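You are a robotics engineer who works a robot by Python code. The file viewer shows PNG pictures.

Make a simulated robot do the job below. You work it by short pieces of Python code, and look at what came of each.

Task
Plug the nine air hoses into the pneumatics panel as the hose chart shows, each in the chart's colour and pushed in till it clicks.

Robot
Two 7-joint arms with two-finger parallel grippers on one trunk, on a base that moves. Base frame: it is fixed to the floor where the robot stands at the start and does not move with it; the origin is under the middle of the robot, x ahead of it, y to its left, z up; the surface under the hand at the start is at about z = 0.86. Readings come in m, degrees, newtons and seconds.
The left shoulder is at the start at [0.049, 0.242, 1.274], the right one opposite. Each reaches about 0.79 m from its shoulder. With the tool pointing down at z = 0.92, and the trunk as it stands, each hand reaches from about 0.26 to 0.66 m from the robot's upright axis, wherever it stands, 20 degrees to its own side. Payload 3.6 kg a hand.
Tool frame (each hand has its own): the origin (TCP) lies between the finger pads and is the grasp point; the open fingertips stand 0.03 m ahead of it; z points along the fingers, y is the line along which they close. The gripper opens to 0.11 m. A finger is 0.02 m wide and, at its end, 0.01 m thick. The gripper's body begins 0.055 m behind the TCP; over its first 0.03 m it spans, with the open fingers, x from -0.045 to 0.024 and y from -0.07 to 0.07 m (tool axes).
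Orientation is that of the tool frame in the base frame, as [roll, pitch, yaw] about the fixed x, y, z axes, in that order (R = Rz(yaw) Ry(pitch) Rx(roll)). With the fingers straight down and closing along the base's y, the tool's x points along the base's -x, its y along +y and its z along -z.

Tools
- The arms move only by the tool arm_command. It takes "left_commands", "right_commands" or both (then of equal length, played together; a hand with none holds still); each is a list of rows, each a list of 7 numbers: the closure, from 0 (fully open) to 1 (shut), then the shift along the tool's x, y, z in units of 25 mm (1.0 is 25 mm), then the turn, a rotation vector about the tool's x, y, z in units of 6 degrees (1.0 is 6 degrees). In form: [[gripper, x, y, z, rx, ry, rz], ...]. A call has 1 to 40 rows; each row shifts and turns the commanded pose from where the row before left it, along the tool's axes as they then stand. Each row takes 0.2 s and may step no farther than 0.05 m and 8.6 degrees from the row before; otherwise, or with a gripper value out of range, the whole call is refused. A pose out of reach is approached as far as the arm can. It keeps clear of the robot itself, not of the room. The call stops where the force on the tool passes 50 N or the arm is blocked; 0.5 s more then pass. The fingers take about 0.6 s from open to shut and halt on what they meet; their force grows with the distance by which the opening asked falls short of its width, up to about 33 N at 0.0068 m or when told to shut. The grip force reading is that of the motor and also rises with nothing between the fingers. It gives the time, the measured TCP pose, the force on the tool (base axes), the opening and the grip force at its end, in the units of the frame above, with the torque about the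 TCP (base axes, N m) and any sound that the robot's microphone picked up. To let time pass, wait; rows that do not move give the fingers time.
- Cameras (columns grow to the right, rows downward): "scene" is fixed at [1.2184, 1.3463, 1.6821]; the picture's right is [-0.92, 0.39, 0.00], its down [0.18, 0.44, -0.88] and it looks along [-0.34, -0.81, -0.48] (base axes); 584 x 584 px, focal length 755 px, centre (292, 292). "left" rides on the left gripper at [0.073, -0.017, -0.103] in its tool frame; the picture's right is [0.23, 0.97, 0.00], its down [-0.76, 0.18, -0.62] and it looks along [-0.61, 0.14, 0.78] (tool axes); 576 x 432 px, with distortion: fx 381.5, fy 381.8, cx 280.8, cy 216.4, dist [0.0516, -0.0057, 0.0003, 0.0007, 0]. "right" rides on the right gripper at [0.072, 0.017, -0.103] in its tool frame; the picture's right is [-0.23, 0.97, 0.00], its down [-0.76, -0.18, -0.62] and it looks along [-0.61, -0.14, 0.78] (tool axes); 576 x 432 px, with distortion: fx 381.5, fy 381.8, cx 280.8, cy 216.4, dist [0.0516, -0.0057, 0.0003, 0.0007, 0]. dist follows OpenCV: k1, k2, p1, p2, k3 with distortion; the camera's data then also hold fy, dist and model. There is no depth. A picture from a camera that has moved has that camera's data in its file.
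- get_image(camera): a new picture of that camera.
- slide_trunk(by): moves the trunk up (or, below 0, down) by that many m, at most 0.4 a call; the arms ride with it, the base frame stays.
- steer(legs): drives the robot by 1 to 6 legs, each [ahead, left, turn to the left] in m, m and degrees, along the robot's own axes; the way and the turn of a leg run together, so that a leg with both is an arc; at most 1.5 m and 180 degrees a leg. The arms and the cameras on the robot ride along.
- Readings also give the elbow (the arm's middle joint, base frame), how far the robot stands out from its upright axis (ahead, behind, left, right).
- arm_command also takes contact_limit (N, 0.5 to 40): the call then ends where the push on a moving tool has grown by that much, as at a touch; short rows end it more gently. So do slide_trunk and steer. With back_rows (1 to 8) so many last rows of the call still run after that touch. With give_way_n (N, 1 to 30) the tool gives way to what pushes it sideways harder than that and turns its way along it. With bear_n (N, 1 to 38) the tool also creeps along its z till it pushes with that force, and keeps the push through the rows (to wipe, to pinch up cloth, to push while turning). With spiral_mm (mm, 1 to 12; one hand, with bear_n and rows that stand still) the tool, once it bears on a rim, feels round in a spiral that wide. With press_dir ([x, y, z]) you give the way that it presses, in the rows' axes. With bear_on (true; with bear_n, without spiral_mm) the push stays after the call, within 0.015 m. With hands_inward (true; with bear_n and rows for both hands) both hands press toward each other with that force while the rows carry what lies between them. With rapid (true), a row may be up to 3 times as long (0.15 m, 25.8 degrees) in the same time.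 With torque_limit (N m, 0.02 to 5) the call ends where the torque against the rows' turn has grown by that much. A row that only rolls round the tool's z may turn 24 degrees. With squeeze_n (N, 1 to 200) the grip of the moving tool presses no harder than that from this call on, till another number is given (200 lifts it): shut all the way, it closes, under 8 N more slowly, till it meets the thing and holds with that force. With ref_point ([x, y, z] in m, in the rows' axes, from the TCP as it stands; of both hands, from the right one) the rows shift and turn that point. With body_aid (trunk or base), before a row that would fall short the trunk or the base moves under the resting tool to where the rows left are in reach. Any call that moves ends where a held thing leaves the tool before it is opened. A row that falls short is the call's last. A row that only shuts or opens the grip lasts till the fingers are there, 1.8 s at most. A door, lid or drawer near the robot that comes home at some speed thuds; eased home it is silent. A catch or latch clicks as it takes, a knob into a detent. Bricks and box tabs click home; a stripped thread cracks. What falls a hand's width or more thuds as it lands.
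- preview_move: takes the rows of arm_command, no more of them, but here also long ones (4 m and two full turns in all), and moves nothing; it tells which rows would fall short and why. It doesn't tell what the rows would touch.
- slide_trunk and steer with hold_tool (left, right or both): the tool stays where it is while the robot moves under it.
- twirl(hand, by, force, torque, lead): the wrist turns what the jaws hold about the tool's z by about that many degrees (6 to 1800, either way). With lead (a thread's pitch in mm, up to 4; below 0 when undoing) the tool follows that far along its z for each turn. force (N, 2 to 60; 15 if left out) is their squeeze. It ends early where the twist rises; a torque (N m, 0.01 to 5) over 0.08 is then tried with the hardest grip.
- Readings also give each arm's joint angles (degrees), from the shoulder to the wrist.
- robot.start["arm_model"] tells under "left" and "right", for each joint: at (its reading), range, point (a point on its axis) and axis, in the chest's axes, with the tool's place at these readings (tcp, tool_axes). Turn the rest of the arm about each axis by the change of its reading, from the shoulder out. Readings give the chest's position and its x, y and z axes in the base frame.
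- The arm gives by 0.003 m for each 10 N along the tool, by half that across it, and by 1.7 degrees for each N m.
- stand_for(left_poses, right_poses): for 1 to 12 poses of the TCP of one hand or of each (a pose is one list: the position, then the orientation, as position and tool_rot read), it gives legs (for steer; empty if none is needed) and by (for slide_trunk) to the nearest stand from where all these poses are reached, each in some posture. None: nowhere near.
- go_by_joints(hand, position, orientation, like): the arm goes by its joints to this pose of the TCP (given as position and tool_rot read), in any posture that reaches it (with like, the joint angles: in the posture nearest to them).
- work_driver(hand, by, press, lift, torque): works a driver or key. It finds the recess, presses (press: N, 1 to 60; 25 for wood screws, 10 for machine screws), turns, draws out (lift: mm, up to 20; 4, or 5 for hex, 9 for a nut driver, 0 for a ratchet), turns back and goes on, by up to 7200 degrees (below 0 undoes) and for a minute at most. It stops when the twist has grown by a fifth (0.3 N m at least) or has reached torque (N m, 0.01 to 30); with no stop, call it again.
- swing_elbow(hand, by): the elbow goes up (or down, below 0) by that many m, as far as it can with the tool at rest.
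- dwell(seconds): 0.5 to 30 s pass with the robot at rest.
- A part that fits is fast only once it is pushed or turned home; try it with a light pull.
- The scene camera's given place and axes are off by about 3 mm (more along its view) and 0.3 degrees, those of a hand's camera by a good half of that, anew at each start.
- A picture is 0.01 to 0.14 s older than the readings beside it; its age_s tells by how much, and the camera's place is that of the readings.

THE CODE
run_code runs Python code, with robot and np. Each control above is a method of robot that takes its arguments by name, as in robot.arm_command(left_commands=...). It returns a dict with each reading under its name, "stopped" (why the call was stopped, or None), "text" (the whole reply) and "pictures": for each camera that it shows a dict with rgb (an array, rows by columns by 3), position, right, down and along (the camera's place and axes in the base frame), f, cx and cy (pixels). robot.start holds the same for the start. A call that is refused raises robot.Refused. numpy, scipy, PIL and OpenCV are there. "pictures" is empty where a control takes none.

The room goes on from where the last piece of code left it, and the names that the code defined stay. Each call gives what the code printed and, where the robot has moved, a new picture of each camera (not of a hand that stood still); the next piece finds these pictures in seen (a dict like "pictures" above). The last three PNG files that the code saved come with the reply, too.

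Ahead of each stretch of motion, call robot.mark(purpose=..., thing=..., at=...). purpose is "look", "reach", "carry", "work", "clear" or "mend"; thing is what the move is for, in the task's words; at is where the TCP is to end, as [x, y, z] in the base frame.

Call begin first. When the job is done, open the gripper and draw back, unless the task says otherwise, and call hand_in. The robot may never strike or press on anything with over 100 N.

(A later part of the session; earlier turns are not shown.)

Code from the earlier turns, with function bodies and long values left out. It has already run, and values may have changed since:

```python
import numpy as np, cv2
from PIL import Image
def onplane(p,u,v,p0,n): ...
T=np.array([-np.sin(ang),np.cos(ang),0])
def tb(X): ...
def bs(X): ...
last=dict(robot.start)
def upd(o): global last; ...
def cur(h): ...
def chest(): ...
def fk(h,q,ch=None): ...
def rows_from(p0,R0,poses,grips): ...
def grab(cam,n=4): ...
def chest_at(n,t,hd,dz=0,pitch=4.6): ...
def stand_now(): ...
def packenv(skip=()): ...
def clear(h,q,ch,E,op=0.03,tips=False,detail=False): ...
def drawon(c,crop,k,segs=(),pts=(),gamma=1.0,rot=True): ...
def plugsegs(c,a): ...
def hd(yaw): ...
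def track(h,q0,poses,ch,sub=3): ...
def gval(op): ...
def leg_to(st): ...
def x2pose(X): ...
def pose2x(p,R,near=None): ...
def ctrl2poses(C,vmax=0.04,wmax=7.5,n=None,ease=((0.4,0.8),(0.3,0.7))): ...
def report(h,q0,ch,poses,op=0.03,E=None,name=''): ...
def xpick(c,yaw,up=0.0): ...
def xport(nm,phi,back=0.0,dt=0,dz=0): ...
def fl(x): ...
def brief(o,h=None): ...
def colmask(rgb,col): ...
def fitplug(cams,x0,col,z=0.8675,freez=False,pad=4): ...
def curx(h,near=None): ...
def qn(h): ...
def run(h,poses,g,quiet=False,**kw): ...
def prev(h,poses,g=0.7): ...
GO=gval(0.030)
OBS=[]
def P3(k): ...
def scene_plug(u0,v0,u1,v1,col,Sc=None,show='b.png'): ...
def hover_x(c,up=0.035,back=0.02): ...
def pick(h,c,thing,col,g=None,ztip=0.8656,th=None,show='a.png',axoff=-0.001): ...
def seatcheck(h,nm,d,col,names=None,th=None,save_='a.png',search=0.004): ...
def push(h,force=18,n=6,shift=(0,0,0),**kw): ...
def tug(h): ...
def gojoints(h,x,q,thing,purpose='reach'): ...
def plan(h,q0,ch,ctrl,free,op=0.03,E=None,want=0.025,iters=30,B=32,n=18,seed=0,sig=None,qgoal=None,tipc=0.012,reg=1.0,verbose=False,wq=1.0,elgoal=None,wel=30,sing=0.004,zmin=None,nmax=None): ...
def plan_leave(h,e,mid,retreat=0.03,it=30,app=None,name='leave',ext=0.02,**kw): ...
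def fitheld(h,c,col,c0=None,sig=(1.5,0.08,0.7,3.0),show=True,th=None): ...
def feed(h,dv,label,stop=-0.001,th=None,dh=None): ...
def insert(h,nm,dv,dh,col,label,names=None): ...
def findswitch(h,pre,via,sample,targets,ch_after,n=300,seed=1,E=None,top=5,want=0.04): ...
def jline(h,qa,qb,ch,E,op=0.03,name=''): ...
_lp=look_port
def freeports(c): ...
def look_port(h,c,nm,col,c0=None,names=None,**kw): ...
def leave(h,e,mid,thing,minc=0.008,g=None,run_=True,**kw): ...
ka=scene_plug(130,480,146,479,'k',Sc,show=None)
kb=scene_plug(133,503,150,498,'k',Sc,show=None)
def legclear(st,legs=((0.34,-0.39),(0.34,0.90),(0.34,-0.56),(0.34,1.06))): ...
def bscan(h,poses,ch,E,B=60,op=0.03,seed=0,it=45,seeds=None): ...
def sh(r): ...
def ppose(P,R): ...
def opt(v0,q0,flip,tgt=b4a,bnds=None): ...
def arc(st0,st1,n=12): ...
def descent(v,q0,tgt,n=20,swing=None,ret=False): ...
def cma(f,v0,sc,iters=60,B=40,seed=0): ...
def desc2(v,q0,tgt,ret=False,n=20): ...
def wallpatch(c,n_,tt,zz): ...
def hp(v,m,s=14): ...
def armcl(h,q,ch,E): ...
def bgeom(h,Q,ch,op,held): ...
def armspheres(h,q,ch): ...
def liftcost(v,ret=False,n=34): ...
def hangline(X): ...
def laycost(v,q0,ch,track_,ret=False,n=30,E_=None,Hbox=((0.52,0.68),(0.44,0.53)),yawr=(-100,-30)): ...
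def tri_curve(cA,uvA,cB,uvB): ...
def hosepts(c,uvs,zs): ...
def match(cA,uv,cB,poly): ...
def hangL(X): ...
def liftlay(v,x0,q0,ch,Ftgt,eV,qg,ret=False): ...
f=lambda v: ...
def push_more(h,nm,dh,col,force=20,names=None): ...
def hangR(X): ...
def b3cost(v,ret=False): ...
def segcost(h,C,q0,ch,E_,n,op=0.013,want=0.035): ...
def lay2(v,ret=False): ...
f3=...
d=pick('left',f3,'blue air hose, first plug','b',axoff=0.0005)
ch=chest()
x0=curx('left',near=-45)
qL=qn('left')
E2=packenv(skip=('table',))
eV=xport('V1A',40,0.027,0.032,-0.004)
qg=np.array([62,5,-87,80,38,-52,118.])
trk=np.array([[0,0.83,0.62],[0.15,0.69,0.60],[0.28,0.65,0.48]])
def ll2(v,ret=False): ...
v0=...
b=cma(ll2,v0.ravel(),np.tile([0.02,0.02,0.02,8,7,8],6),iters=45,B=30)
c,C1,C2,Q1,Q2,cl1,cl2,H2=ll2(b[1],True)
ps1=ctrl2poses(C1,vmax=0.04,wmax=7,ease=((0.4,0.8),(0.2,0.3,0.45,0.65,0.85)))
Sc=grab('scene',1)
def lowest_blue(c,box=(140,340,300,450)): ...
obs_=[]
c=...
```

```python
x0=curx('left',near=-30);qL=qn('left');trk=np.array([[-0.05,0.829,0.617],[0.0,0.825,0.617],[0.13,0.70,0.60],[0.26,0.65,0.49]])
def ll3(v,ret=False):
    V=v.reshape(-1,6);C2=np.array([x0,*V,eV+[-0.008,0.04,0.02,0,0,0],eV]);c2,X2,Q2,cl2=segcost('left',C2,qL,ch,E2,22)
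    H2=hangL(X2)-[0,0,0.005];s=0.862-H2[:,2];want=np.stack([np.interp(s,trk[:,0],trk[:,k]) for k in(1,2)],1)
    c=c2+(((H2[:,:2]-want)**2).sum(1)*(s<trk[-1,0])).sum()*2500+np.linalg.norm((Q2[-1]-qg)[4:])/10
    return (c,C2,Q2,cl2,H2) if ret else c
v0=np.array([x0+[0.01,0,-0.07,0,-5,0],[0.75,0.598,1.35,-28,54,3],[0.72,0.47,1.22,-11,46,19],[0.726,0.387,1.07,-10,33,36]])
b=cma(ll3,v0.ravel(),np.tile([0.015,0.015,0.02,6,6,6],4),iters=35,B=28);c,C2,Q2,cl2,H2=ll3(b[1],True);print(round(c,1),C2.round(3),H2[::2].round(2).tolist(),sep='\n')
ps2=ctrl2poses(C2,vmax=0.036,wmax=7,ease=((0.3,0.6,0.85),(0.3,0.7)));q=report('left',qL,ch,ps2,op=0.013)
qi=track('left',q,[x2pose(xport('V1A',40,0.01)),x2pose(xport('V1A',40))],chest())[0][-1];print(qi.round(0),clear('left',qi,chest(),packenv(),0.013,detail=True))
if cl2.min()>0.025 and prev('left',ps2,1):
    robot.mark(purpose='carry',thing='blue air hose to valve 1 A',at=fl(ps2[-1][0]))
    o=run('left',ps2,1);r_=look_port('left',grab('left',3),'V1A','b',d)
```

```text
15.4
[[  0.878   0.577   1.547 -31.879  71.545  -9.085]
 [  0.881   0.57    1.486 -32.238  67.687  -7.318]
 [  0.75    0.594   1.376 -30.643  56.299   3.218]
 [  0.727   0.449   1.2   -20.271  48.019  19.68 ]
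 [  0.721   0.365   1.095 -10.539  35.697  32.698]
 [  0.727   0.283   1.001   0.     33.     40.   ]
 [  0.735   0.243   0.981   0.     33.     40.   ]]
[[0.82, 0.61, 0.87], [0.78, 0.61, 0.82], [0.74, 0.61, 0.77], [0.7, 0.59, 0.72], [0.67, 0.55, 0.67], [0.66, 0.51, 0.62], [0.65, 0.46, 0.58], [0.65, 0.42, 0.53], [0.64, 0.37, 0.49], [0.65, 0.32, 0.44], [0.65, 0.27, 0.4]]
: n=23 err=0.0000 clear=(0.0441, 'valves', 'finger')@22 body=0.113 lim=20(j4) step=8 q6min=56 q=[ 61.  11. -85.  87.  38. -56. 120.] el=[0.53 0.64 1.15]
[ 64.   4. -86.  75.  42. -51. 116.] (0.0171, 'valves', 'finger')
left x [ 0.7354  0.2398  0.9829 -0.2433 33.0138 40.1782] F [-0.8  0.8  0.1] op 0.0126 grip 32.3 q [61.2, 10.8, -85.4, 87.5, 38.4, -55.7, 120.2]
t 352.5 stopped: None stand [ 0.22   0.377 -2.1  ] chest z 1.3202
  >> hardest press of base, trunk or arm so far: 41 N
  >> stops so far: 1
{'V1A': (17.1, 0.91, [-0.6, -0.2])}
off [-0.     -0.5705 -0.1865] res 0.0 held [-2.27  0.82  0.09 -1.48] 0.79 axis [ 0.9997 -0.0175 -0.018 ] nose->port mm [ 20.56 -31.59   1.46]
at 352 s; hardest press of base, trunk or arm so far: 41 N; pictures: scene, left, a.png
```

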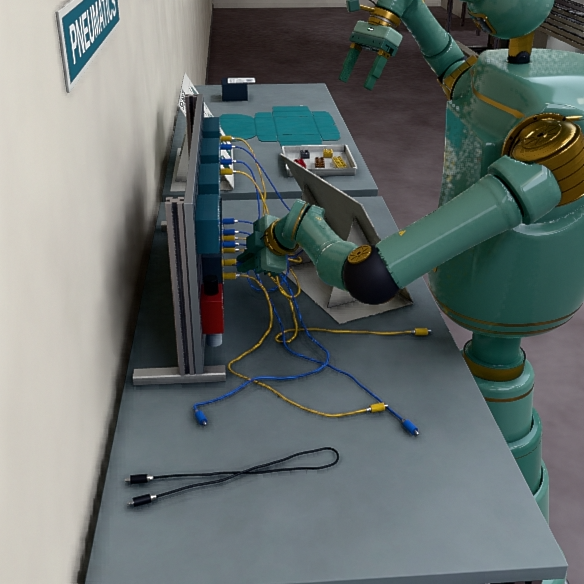

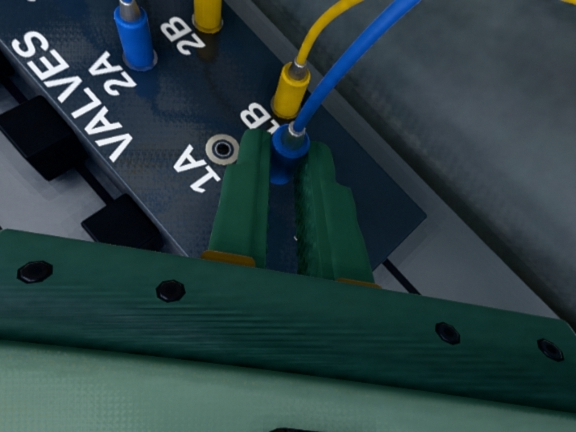

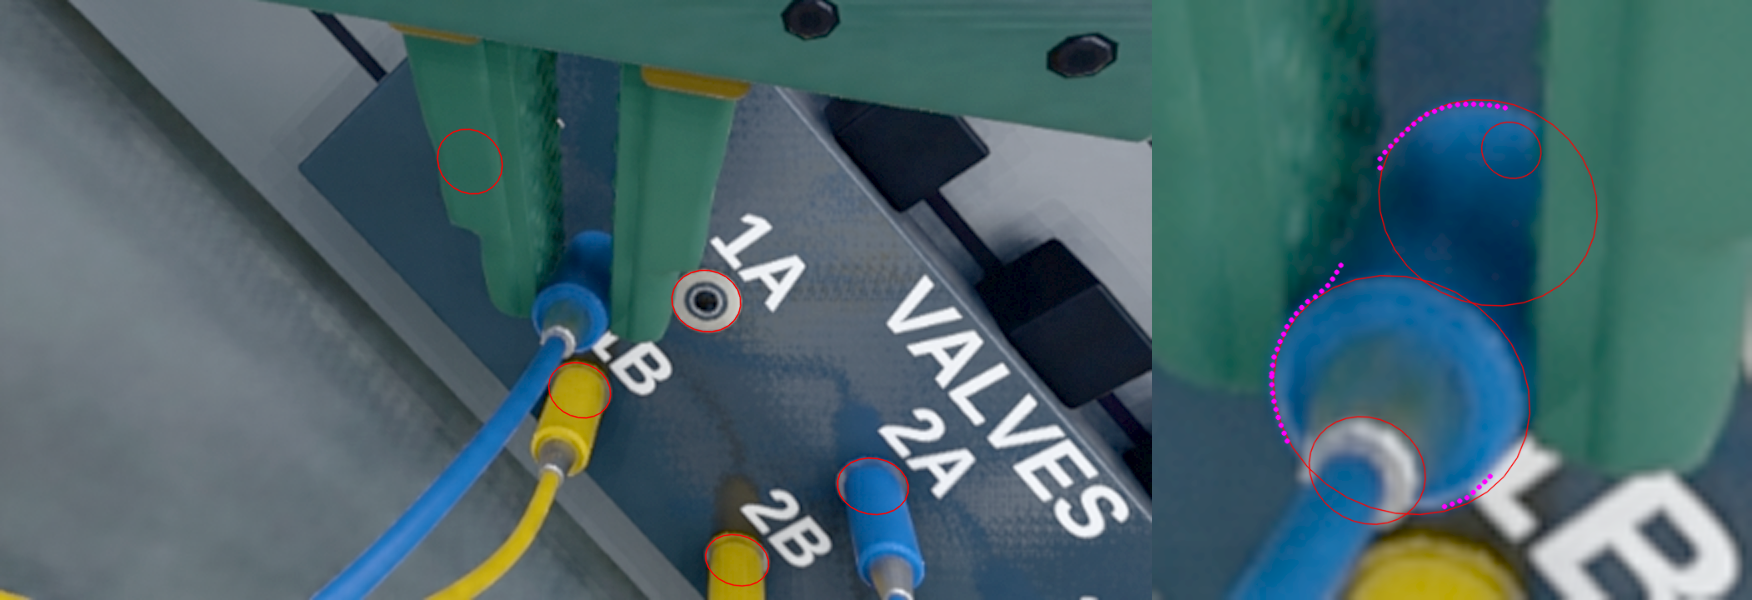

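```python
def nprior(c,nm,dv,off,n0=0.001):
    r=P3(nm)+off-tb(c['position']);s=r/r[0]*(n0-off[0]);return dv+s,off+s
dv,dh,off=r_;dv,off=nprior(OBS[-1][0],'V1A',dv,off);print(dv*1e3,off*1e3)
ok=insert('left','V1A',dv,dh,'b','blue air hose into valve 1 A',names=['IN']);print(ok)
Sc=grab('scene',4)
Image.fromarray(drawon(Sc,(150,240,450,500),4,gamma=0.7,rot=False)).save('b.png')
```

```text
[ 21.5557 -31.9577   1.0922] [ 1.     -0.9397 -0.555 ]
left x [ 0.7555  0.2089  0.9866 -0.2583 32.818  40.3394] F [-3.4 -0.  -0.4] op 0.0126 grip 33.2 q [63.0, 4.1, -84.9, 77.0, 40.9, -52.1, 115.8]
t 353.8 stopped: None stand [ 0.22   0.377 -2.1  ] chest z 1.3202
  >> hardest press of base, trunk or arm so far: 41 N
  >> stops so far: 1
left x [ 0.7623  0.2093  0.9872 -0.3872 32.7721 40.2553] F [-8.9  2.8  1.1] op 0.0126 grip 33.3 q [63.5, 3.6, -85.0, 75.1, 42.1, -50.5, 114.0]
t 355.4 stopped: None stand [ 0.22   0.377 -2.1  ] chest z 1.3193
  >> heard: snap
  >> hardest press of base, trunk or arm so far: 41 N
  >> stops so far: 1
left x [ 0.7623  0.2092  0.9871 -0.4482 33.4216 40.1452] F [ 3.8 -0.9  2.9] op 0.0126 grip 33.2 q [62.9, 3.7, -84.6, 75.8, 40.5, -51.3, 115.0]
t 356.2 stopped: None stand [ 0.22   0.377 -2.1  ] chest z 1.3183
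  >> hardest press of base, trunk or arm so far: 41 N
  >> stops so far: 1
{'IN': (24.1, 1.0)} off [ 0.  -1.2  0.7] nose->port mm [-6.43 -0.5  -0.58] axis [ 1.    -0.018 -0.013]
True
at 356 s; hardest press of base, trunk or arm so far: 41 N; pictures: scene, left, a.png, b.png
```

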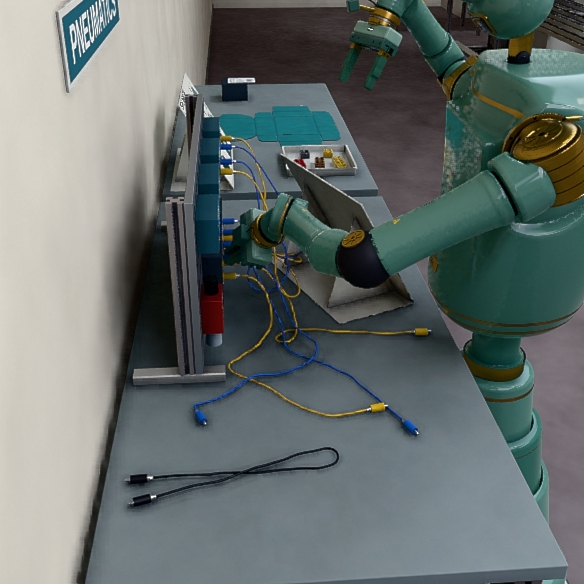

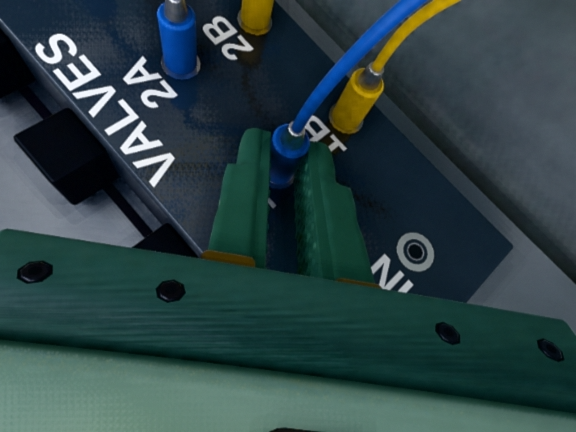

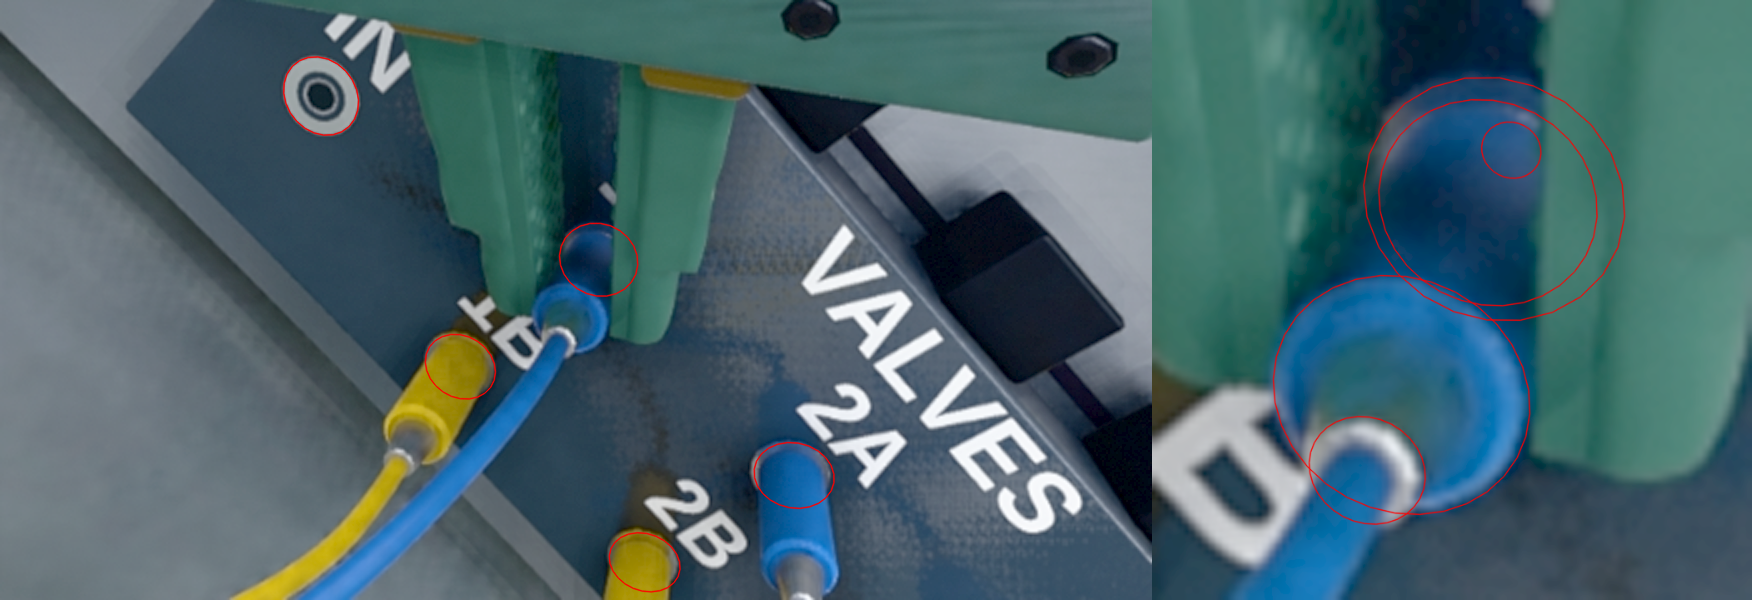

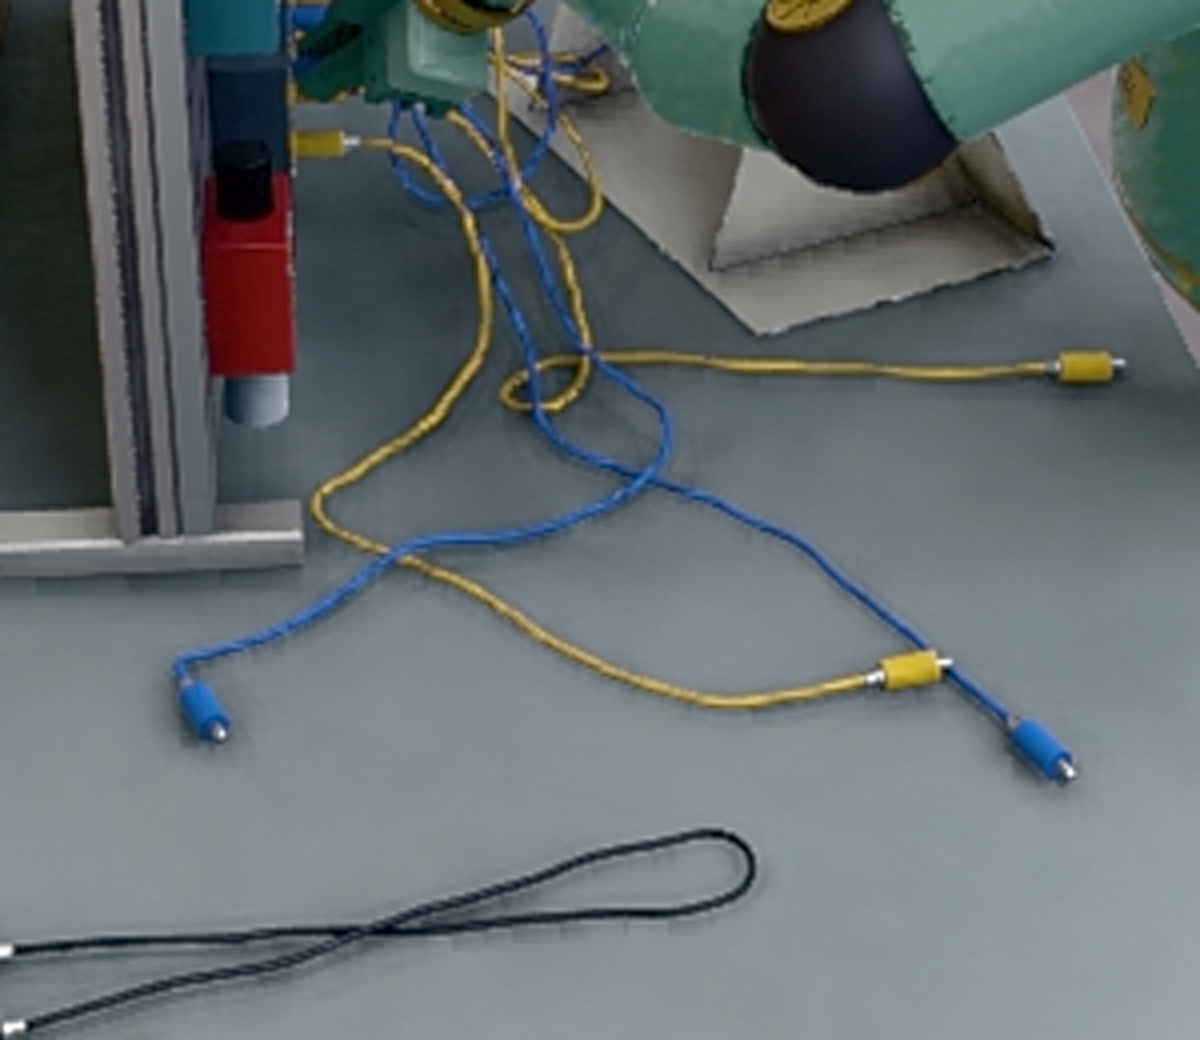

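```python
Sc=grab('scene',8)
h3=scene_plug(205,424,196,410,'b',Sc,show=None);y3b=scene_plug(387,405.5,368,409.5,'y',Sc,show=None);f4=scene_plug(417,433,403,420,'b',Sc,show=None);y1a=scene_plug(431,331,413,332,'y',Sc,show=None)
for c in(y3b,y1a): c[2]%=360
print(h3,y3b,f4,y1a,ka,kb,sep='\n')
Image.fromarray(drawon(Sc,(110,300,450,520),4,sum([plugsegs(bs([c[0],c[1],0.8674]),hd(c[2])) for c in(h3,y3b,f4,y1a,ka,kb)],[]),gamma=0.7,rot=False)).save('a.png')
E2=packenv(skip=('table',));W=[[80,40,-115,100,-135,90,-40],[60,40,-100,110,-125,85,50],[100,30,-110,100,-140,75,-80]]
TG=[('ka',xpick(ka,ka[2])),('IN15',xport('IN',15)),('OUT10',xport('OUT',10)),('h3',np.r_[h3[:2],0.867,h3[2],4,0]),('h3b',np.r_[0.78,0.63,0.867,35,33,0]),('y3b',xpick(y3b,y3b[2])),('f4',xpick(f4,f4[2])),('y1a',xpick(y1a,y1a[2])),('LIFTB',xport('LIFTB',10)),('GATEA',xport('GATEA',10))]
for st in (stand_now(),(0.18,0.36,-24),(0.18,0.43,-24)):
    c_=chest_at(*st,dz=0.044,pitch=3.2);print(st)
    for nm,x in TG:
        rr_=[r for r in bscan('left',[x2pose(x)],c_,E2,B=50,seeds=W) if r[1][5]>0];print('  ',nm,sh(rr_[0]) if rr_ else None)
```

```text
[  0.8162   0.5965 108.9516   0.8674]
[  0.505    0.595  191.7438   0.8674]
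[  0.4596   0.6514 110.7559   0.8674]
[  0.3685   0.3483 178.4839   0.8674]
[0.9063 0.7456 5.3557 0.8674]
[ 0.8962  0.7928 17.9977  0.8674]
(np.float64(0.2204373249298847), np.float64(0.3771475517324173), -2.099999999999998)
   ka q=[74, 29, -120, 37, -91, 26, -160] m=12 c=0.085 b=0.241 e=0.000 #0
   IN15 q=[91, -3, -122, 79, -144, 56, -80] m=20 c=0.017 b=0.147 e=0.000 #0
   OUT10 q=[99, 14, -132, 98, -150, 53, -75] m=14 c=0.017 b=0.187 e=0.000 #0
   h3 q=[79, 11, -125, 32, -87, 72, -69] m=8 c=0.015 b=0.196 e=0.000 #0
   h3b q=[86, 26, -133, 83, -150, 65, -73] m=14 c=0.078 b=0.239 e=0.000 #0
   y3b q=[39, 47, -67, 98, -136, 114, 23] m=28 c=0.137 b=0.187 e=0.000 #0
   f4 q=[76, 36, -130, 118, -147, 104, -5] m=17 c=0.137 b=0.096 e=0.000 #0
   y1a q=[44, 10, -91, 99, -141, 107, 56] m=23 c=0.040 b=0.001 e=0.000 #0
   LIFTB q=[93, -13, -91, 66, -148, 90, -118] m=10 c=0.017 b=0.119 e=0.000 #0
   GATEA q=[114, 27, -116, 109, -132, 67, -101] m=31 c=0.017 b=0.182 e=0.000 #0
(0.18, 0.36, -24)
   ka q=[63, 63, -103, 53, -106, 23, -150] m=22 c=0.085 b=0.303 e=0.000 #0
   IN15 q=[101, 24, -135, 98, -153, 56, -61] m=11 c=0.017 b=0.220 e=0.000 #0
   OUT10 q=[106, 43, -143, 112, -162, 56, -66] m=2 c=0.017 b=0.233 e=0.000 #0
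   h3 q=[65, 52, -88, 59, -120, 79, -61] m=35 c=0.015 b=0.286 e=0.000 #0
   h3b q=[89, 56, -140, 95, -158, 64, -64] m=6 c=0.072 b=0.297 e=0.000 #0
   y3b q=[44, 76, -87, 107, -105, 77, 35] m=37 c=0.137 b=0.233 e=0.000 #0
   f4 q=[74, 63, -134, 127, -150, 95, 4] m=13 c=0.137 b=0.143 e=0.000 #0
   y1a q=[48, 33, -94, 113, -128, 86, 74] m=31 c=0.040 b=0.036 e=0.000 #0
   LIFTB q=[112, 16, -117, 90, -130, 77, -94] m=30 c=0.017 b=0.205 e=0.000 #0
   GATEA q=[112, 64, -113, 124, -144, 82, -109] m=20 c=0.017 b=0.228 e=0.000 #0
(0.18, 0.43, -24)
   ka q=[73, 59, -117, 61, -125, 26, -122] m=30 c=0.085 b=0.301 e=0.000 #0
   IN15 q=[96, 14, -129, 86, -146, 58, -68] m=18 c=0.017 b=0.204 e=0.000 #0
   OUT10 q=[103, 32, -138, 106, -155, 60, -67] m=9 c=0.017 b=0.228 e=0.000 #0
   h3 q=[78, 43, -111, 58, -105, 71, -50] m=34 c=0.015 b=0.275 e=0.000 #0
   h3b q=[88, 46, -138, 94, -155, 69, -62] m=9 c=0.071 b=0.278 e=0.000 #0
   y3b q=[46, 67, -85, 108, -109, 80, 45] m=36 c=0.137 b=0.199 e=0.000 #0
   f4 q=[72, 50, -127, 124, -145, 99, 9] m=19 c=0.137 b=0.112 e=0.000 #0
   y1a q=[50, 21, -92, 101, -126, 88, 74] m=38 c=0.040 b=0.044 e=0.000 #0
   LIFTB q=[104, 5, -107, 73, -134, 84, -103] m=28 c=0.017 b=0.188 e=0.000 #0
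   GATEA q=[112, 49, -114, 117, -142, 82, -101] m=22 c=0.017 b=0.222 e=0.000 #0
at 356 s; hardest press of base, trunk or arm so far: 41 N; pictures: a.png
```

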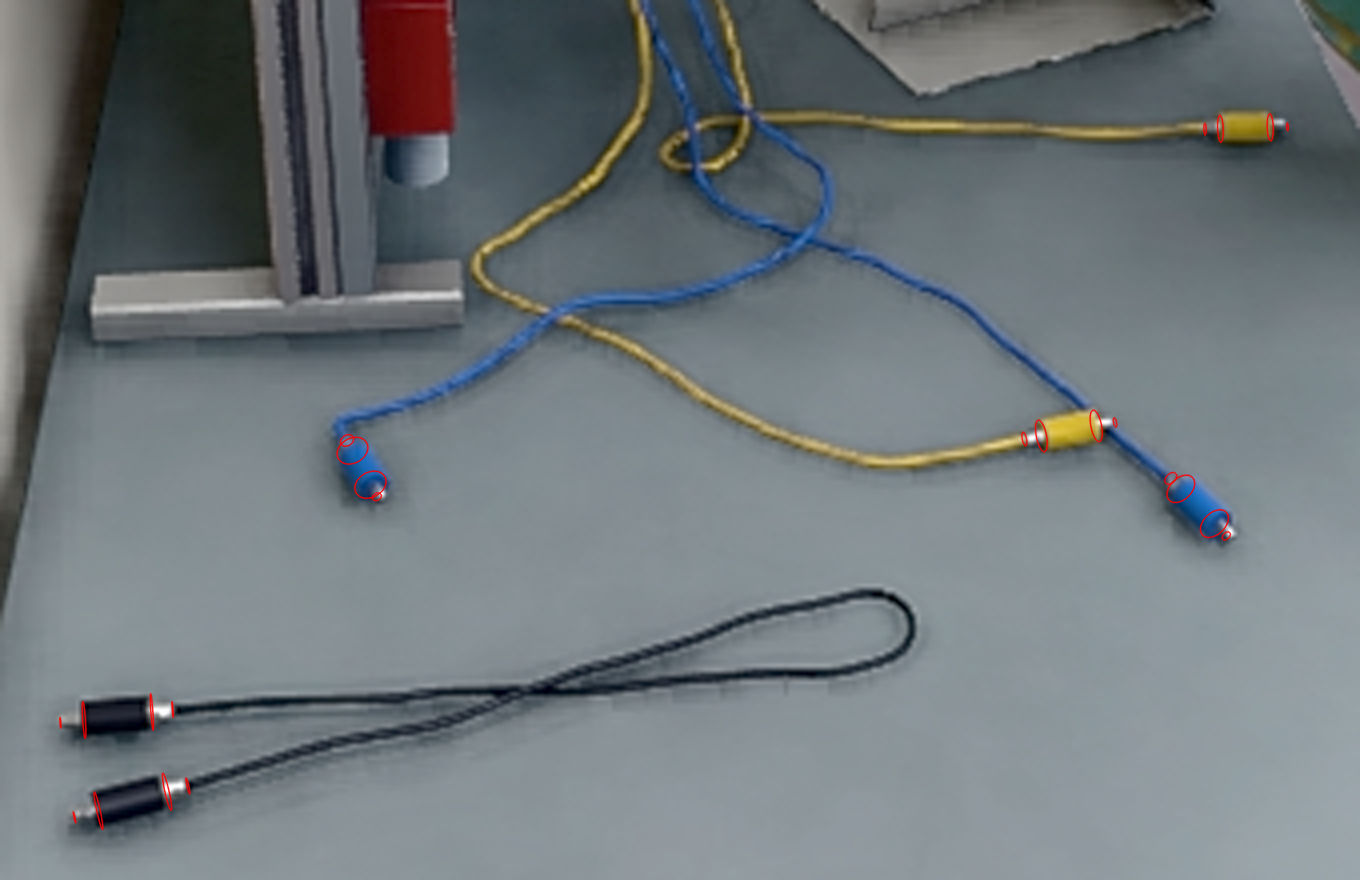

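```python
print(curx('left').round(3), stand_now(), last['left_opening'])
S7=(0.18,0.42,-22);E=packenv()
e=np.array([0.71,0.78,1.02,22,33,8])
leave('left',e,[[0.70,0.42,1.04,3,33,30]],'',run_=False,it=25,want=0.035,sig=[0.015,0.03,0.015,6,5,6])
ps=leave.poses;Q,er=track('left',qn('left'),ps,chest());qL=Q[-1]
cc_=[(min(clear('left',qL,chest_at(*s,dz=0.044,pitch=3.2),E).min(),clear('right',qn('right'),chest_at(*s,dz=0.044,pitch=3.2),E).min()),legclear(s),s[0]) for s in arc(stand_now(),S7,6)];print(np.round(cc_,3).tolist())
c7=chest_at(*S7,dz=0.044,pitch=3.2);x7=pose2x(*fk('left',qL,c7)[:2]);print(x7.round(3))
Q2,er2=track('left',qL,ctrl2poses(np.array([x7,hover_x(kb)+[0,0,0.03,0,0,0],hover_x(kb),xpick(kb,kb[2])])),c7);print(Q2[::2].round(0),er2.max())
if er.max()<0.002 and Q[:,3].max()<137 and np.min(cc_)>0.05 and prev('left',ps):
    robot.mark(purpose='clear',thing='blue air hose plug',at=fl(ps[-1][0]))
    o=upd(robot.arm_command(left_commands=[[gval(0.026),0,0,0,0,0,0]]+rows_from(*cur('left'),ps,[gval(0.026)]*2+[GO]*(len(ps)-2))));brief(o,'left')
    if not o['stopped']:
        robot.mark(purpose='reach',thing='black air hose, first plug',at=fl(x2pose(x7)[0]))
        o=upd(robot.steer(legs=[leg_to(S7)]));brief(o,'left')
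        Lc=grab('left',4);Image.fromarray(drawon(Lc,(0,0,576,300),2.5,gamma=0.6)).save('a.png')
```

```text
[ 0.762  0.209  0.987 -0.448 33.422 40.145] (np.float64(0.2204373249298847), np.float64(0.3771475517324173), -2.099999999999998) 0.0126
leave: n=17 err=0.0000 clear=(0.0224, 'valves', 'finger')@0 body=0.108 lim=20(j4) step=8 q6min=54 q=[ 68.  79. -84. 116.  64. -65.  96.] el=[0.36 0.91 1.28]
[[ 0.746  0.226  1.006 -0.448 33.422 40.145]
 [ 0.735  0.236  1.019 -0.448 33.422 40.145]
 [ 0.702  0.421  1.039  2.779 33.042 29.931]
 [ 0.71   0.78   1.02  22.    33.     8.   ]]
[(0, 0.0224, 'valves')]
NOT RUN
[[0.175, 0.24, 0.22], [0.175, 0.239, 0.213], [0.175, 0.239, 0.205], [0.175, 0.238, 0.198], [0.161, 0.237, 0.192], [0.135, 0.237, 0.186], [0.111, 0.236, 0.18]]
[ 0.786  0.631  1.02   2.337 32.977  8.001]
[[ 68.  79. -85. 113.  64. -64.  95.]
 [ 66.  78. -86. 103.  62. -60.  92.]
 [ 63.  74. -88.  89.  61. -54.  88.]
 [ 60.  66. -89.  70.  62. -45.  81.]
 [ 58.  60. -90.  58.  65. -39.  74.]] 4.6602874885468085e-06
left x [ 0.7081  0.7804  1.017  21.7574 32.7901  8.3468] F [-0.3 -0.1  0.6] op 0.0296 grip 0.0 q [65.5, 79.7, -81.9, 115.6, 64.1, -64.9, 94.9]
t 361.0 stopped: None stand [ 0.22   0.377 -2.1  ] chest z 1.3171
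  >> hardest press of base, trunk or arm so far: 41 N
  >> stops so far: 1
left x [ 0.7761  0.6363  1.0165  2.3574 32.7901  8.3468] F [ 0.6  0.3 -0.5] op 0.0296 grip 0.0 q [65.5, 79.6, -81.9, 115.6, 64.1, -65.0, 95.0]
t 363.0 stopped: None stand [  0.178   0.421 -21.8  ] chest z 1.3173
  >> hardest press of base, trunk or arm so far: 41 N
  >> stops so far: 1
at 363 s; hardest press of base, trunk or arm so far: 41 N; pictures: scene, right, left, a.png
```

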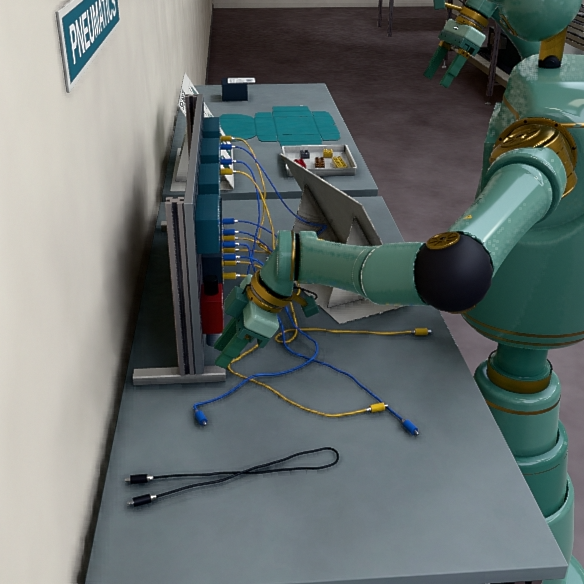

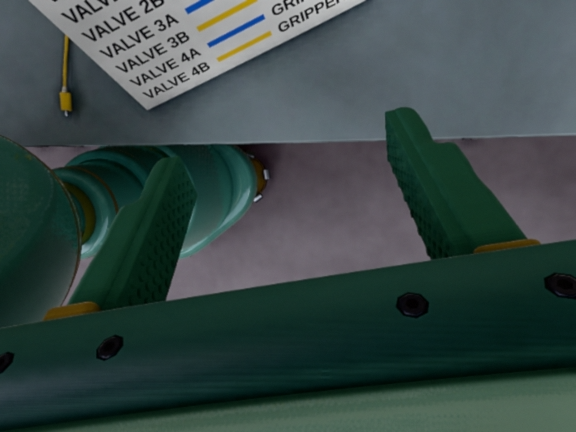

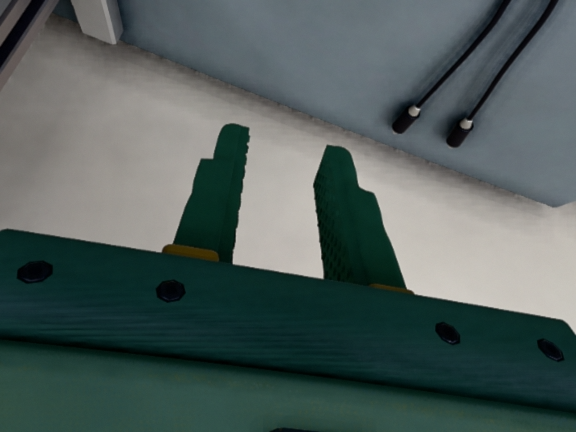

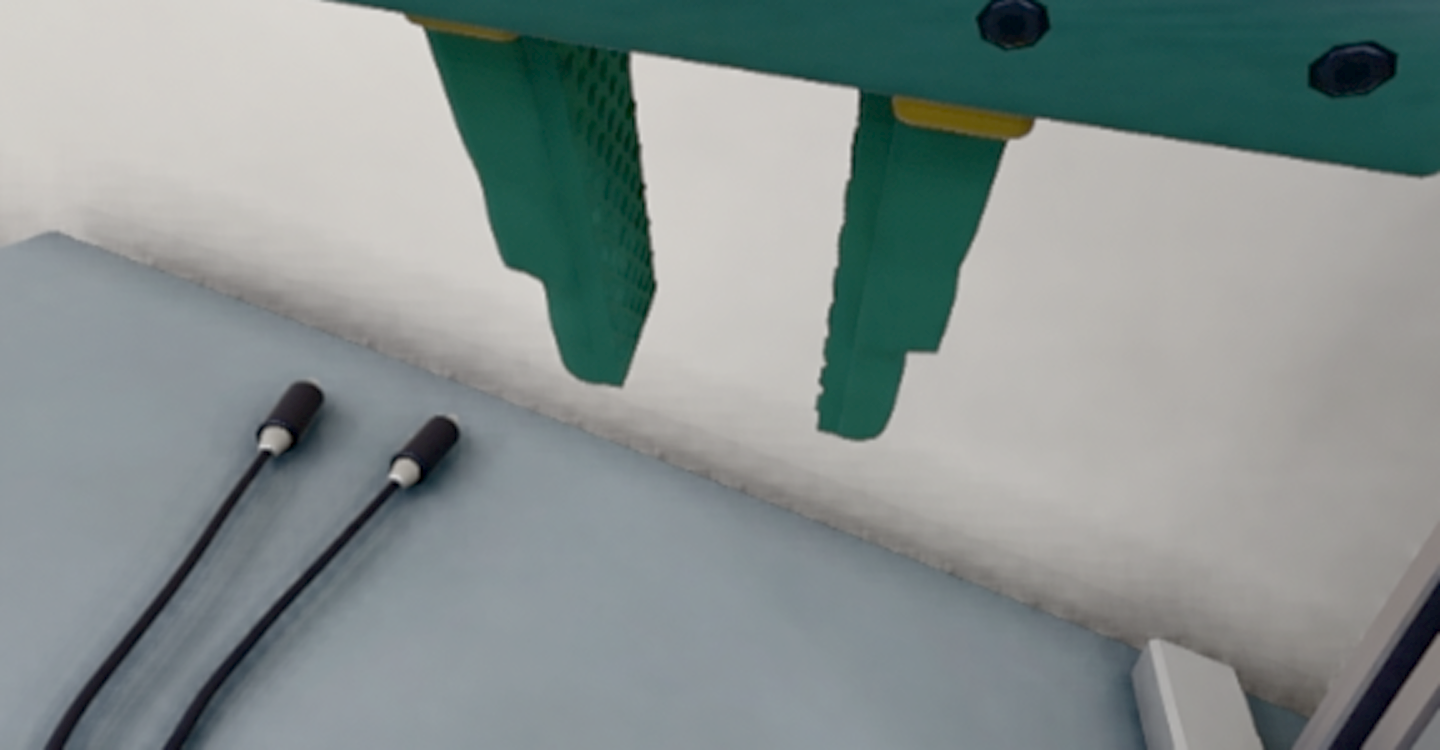

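```python
import inspect
print(kb,ka,h3,y3b,f4,y1a)
print(curx('left'))
```

```text
[ 0.8962  0.7928 17.9977  0.8674] [0.9063 0.7456 5.3557 0.8674] [  0.8162   0.5965 108.9516   0.8674] [  0.505    0.595  191.7438   0.8674] [  0.4596   0.6514 110.7559   0.8674] [  0.3685   0.3483 178.4839   0.8674]
[ 0.7761  0.6363  1.0165  2.3574 32.7901  8.3468]
at 363 s; hardest press of base, trunk or arm so far: 41 N; pictures: none, as the robot has not moved
```

```python
Sc=grab('scene',2);Lc=grab('left',2)
Image.fromarray(cv2.resize(Sc['rgb'],None,fx=2,fy=2,interpolation=cv2.INTER_CUBIC)).save('a.png')
Image.fromarray(cv2.resize(Lc['rgb'],None,fx=2,fy=2,interpolation=cv2.INTER_CUBIC)).save('b.png')
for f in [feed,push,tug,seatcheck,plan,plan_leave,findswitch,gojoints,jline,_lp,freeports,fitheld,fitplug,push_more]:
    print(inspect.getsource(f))
```

```text
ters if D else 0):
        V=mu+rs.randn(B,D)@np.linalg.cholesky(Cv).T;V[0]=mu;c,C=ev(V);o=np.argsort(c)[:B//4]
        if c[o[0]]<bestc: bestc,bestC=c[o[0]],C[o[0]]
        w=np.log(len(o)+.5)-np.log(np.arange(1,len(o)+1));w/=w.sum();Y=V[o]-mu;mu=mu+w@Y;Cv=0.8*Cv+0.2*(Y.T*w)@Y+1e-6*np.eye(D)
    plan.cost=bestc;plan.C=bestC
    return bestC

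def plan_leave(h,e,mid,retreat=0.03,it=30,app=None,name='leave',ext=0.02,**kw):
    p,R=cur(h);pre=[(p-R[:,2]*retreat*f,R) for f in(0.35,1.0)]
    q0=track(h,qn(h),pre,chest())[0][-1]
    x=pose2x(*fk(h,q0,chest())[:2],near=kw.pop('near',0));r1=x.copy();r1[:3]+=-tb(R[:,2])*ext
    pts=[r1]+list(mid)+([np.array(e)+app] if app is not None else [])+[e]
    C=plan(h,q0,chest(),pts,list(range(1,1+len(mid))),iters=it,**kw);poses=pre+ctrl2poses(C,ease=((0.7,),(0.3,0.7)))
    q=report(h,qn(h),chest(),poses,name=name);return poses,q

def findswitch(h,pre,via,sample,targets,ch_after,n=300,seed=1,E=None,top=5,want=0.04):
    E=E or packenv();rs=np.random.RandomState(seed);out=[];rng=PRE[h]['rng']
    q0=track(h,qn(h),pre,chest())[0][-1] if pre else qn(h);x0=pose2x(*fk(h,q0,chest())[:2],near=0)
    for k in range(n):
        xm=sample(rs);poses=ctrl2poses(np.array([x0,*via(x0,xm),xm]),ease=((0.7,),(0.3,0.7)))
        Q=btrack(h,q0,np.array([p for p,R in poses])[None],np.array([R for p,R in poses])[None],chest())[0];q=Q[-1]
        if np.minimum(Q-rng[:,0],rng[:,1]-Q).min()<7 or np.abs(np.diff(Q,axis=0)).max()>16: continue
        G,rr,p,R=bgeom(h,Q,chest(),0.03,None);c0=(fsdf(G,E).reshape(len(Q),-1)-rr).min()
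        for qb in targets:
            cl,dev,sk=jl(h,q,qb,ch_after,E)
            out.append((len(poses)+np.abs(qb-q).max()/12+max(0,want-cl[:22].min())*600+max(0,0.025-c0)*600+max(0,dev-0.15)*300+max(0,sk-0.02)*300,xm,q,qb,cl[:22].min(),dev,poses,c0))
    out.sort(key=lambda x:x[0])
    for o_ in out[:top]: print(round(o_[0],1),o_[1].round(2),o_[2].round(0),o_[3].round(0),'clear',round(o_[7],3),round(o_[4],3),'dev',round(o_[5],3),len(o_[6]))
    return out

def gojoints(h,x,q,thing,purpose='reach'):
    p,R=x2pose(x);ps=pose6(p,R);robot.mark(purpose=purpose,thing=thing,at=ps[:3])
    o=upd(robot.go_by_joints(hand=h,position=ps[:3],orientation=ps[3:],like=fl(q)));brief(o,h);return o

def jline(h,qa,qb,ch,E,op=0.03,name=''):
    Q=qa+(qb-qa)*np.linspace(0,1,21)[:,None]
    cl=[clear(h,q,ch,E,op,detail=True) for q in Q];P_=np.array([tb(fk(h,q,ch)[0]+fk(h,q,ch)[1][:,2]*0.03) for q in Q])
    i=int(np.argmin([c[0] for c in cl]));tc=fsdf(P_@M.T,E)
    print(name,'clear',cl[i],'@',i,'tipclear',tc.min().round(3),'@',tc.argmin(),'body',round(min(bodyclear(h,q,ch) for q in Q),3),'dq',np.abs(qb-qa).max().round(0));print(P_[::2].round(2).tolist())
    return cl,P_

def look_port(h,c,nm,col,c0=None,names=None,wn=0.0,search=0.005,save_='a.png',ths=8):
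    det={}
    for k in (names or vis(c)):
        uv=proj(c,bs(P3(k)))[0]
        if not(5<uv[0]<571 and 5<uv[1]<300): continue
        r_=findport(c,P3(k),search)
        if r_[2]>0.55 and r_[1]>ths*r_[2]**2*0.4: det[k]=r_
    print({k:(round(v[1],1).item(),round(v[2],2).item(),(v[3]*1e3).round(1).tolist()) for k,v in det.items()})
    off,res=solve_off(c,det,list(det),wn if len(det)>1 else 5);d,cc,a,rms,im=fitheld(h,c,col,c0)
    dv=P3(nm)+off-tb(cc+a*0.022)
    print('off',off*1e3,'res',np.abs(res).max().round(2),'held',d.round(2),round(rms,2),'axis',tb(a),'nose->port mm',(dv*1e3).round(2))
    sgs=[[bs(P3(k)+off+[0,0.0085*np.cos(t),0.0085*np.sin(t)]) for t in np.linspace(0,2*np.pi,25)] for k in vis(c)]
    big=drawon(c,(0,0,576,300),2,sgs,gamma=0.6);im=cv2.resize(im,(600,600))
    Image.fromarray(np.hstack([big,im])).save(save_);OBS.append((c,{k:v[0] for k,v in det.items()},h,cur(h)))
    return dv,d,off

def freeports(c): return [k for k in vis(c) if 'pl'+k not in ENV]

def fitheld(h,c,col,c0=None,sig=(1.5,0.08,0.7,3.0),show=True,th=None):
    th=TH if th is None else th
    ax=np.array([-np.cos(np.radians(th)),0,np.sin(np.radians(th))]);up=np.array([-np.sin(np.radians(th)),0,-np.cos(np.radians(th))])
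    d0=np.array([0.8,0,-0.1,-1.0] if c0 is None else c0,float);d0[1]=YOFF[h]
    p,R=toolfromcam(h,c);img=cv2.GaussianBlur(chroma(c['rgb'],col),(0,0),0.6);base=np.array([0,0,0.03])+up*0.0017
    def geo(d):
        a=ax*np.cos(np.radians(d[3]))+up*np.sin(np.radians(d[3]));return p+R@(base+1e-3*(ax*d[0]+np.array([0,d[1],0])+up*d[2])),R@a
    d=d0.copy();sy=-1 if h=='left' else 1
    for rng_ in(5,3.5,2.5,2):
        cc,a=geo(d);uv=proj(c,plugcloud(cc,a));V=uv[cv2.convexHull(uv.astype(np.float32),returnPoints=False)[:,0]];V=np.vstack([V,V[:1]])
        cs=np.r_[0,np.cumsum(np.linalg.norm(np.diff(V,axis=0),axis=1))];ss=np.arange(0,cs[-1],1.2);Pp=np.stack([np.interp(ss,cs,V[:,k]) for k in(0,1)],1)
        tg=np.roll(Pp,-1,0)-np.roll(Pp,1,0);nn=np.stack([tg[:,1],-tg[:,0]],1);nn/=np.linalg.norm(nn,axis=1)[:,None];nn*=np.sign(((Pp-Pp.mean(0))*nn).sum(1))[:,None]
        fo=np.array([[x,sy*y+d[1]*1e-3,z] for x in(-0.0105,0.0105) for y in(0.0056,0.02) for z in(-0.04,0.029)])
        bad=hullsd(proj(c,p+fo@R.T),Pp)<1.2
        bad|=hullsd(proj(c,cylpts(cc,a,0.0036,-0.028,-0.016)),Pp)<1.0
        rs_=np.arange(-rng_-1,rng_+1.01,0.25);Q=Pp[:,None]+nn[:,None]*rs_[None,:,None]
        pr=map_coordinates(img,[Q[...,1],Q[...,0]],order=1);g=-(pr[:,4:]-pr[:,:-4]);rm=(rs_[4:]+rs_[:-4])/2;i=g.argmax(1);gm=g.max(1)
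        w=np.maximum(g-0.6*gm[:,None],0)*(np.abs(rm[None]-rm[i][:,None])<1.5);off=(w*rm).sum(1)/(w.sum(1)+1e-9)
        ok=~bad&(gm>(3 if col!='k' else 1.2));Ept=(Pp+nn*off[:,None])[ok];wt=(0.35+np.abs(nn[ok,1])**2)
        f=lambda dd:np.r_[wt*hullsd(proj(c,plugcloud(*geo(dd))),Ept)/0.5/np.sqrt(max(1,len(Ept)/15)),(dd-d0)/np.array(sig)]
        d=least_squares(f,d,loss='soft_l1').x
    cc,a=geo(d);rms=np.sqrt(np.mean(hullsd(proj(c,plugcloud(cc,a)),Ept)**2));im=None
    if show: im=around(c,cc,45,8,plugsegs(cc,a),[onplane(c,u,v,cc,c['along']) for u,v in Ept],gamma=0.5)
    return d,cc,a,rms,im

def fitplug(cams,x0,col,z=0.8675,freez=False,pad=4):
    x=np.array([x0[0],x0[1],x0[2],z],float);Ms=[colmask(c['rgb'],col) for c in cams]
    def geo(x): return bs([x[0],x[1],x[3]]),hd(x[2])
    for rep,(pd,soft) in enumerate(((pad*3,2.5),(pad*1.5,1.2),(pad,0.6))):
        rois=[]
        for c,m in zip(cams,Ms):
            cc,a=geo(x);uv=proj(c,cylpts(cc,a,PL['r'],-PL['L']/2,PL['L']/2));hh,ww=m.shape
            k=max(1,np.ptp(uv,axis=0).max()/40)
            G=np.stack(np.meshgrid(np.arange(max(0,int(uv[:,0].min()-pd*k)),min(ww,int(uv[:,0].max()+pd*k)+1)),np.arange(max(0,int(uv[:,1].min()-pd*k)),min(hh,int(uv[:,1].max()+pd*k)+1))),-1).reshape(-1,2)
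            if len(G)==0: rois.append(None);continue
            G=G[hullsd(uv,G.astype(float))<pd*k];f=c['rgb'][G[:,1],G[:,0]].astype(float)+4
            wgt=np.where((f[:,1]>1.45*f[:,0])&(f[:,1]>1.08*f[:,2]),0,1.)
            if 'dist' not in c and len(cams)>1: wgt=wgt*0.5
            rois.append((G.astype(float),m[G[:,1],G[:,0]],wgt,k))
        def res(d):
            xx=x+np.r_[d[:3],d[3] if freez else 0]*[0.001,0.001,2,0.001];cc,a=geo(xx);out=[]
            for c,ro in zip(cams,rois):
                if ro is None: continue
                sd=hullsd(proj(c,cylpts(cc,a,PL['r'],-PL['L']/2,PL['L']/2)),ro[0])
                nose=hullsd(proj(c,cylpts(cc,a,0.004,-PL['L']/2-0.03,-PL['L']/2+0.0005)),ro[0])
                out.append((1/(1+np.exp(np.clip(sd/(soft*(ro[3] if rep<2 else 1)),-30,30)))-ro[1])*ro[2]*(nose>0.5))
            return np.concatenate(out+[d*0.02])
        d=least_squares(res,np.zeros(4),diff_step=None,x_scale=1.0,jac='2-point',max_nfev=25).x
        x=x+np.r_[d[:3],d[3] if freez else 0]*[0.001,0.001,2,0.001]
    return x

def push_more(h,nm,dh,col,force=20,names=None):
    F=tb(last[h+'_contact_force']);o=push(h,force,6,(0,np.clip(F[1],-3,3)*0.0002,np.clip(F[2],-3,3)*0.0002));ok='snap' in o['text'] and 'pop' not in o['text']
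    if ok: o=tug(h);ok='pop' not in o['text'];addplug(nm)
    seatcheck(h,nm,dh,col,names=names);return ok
at 363 s; hardest press of base, trunk or arm so far: 41 N; pictures: a.png, b.png
```

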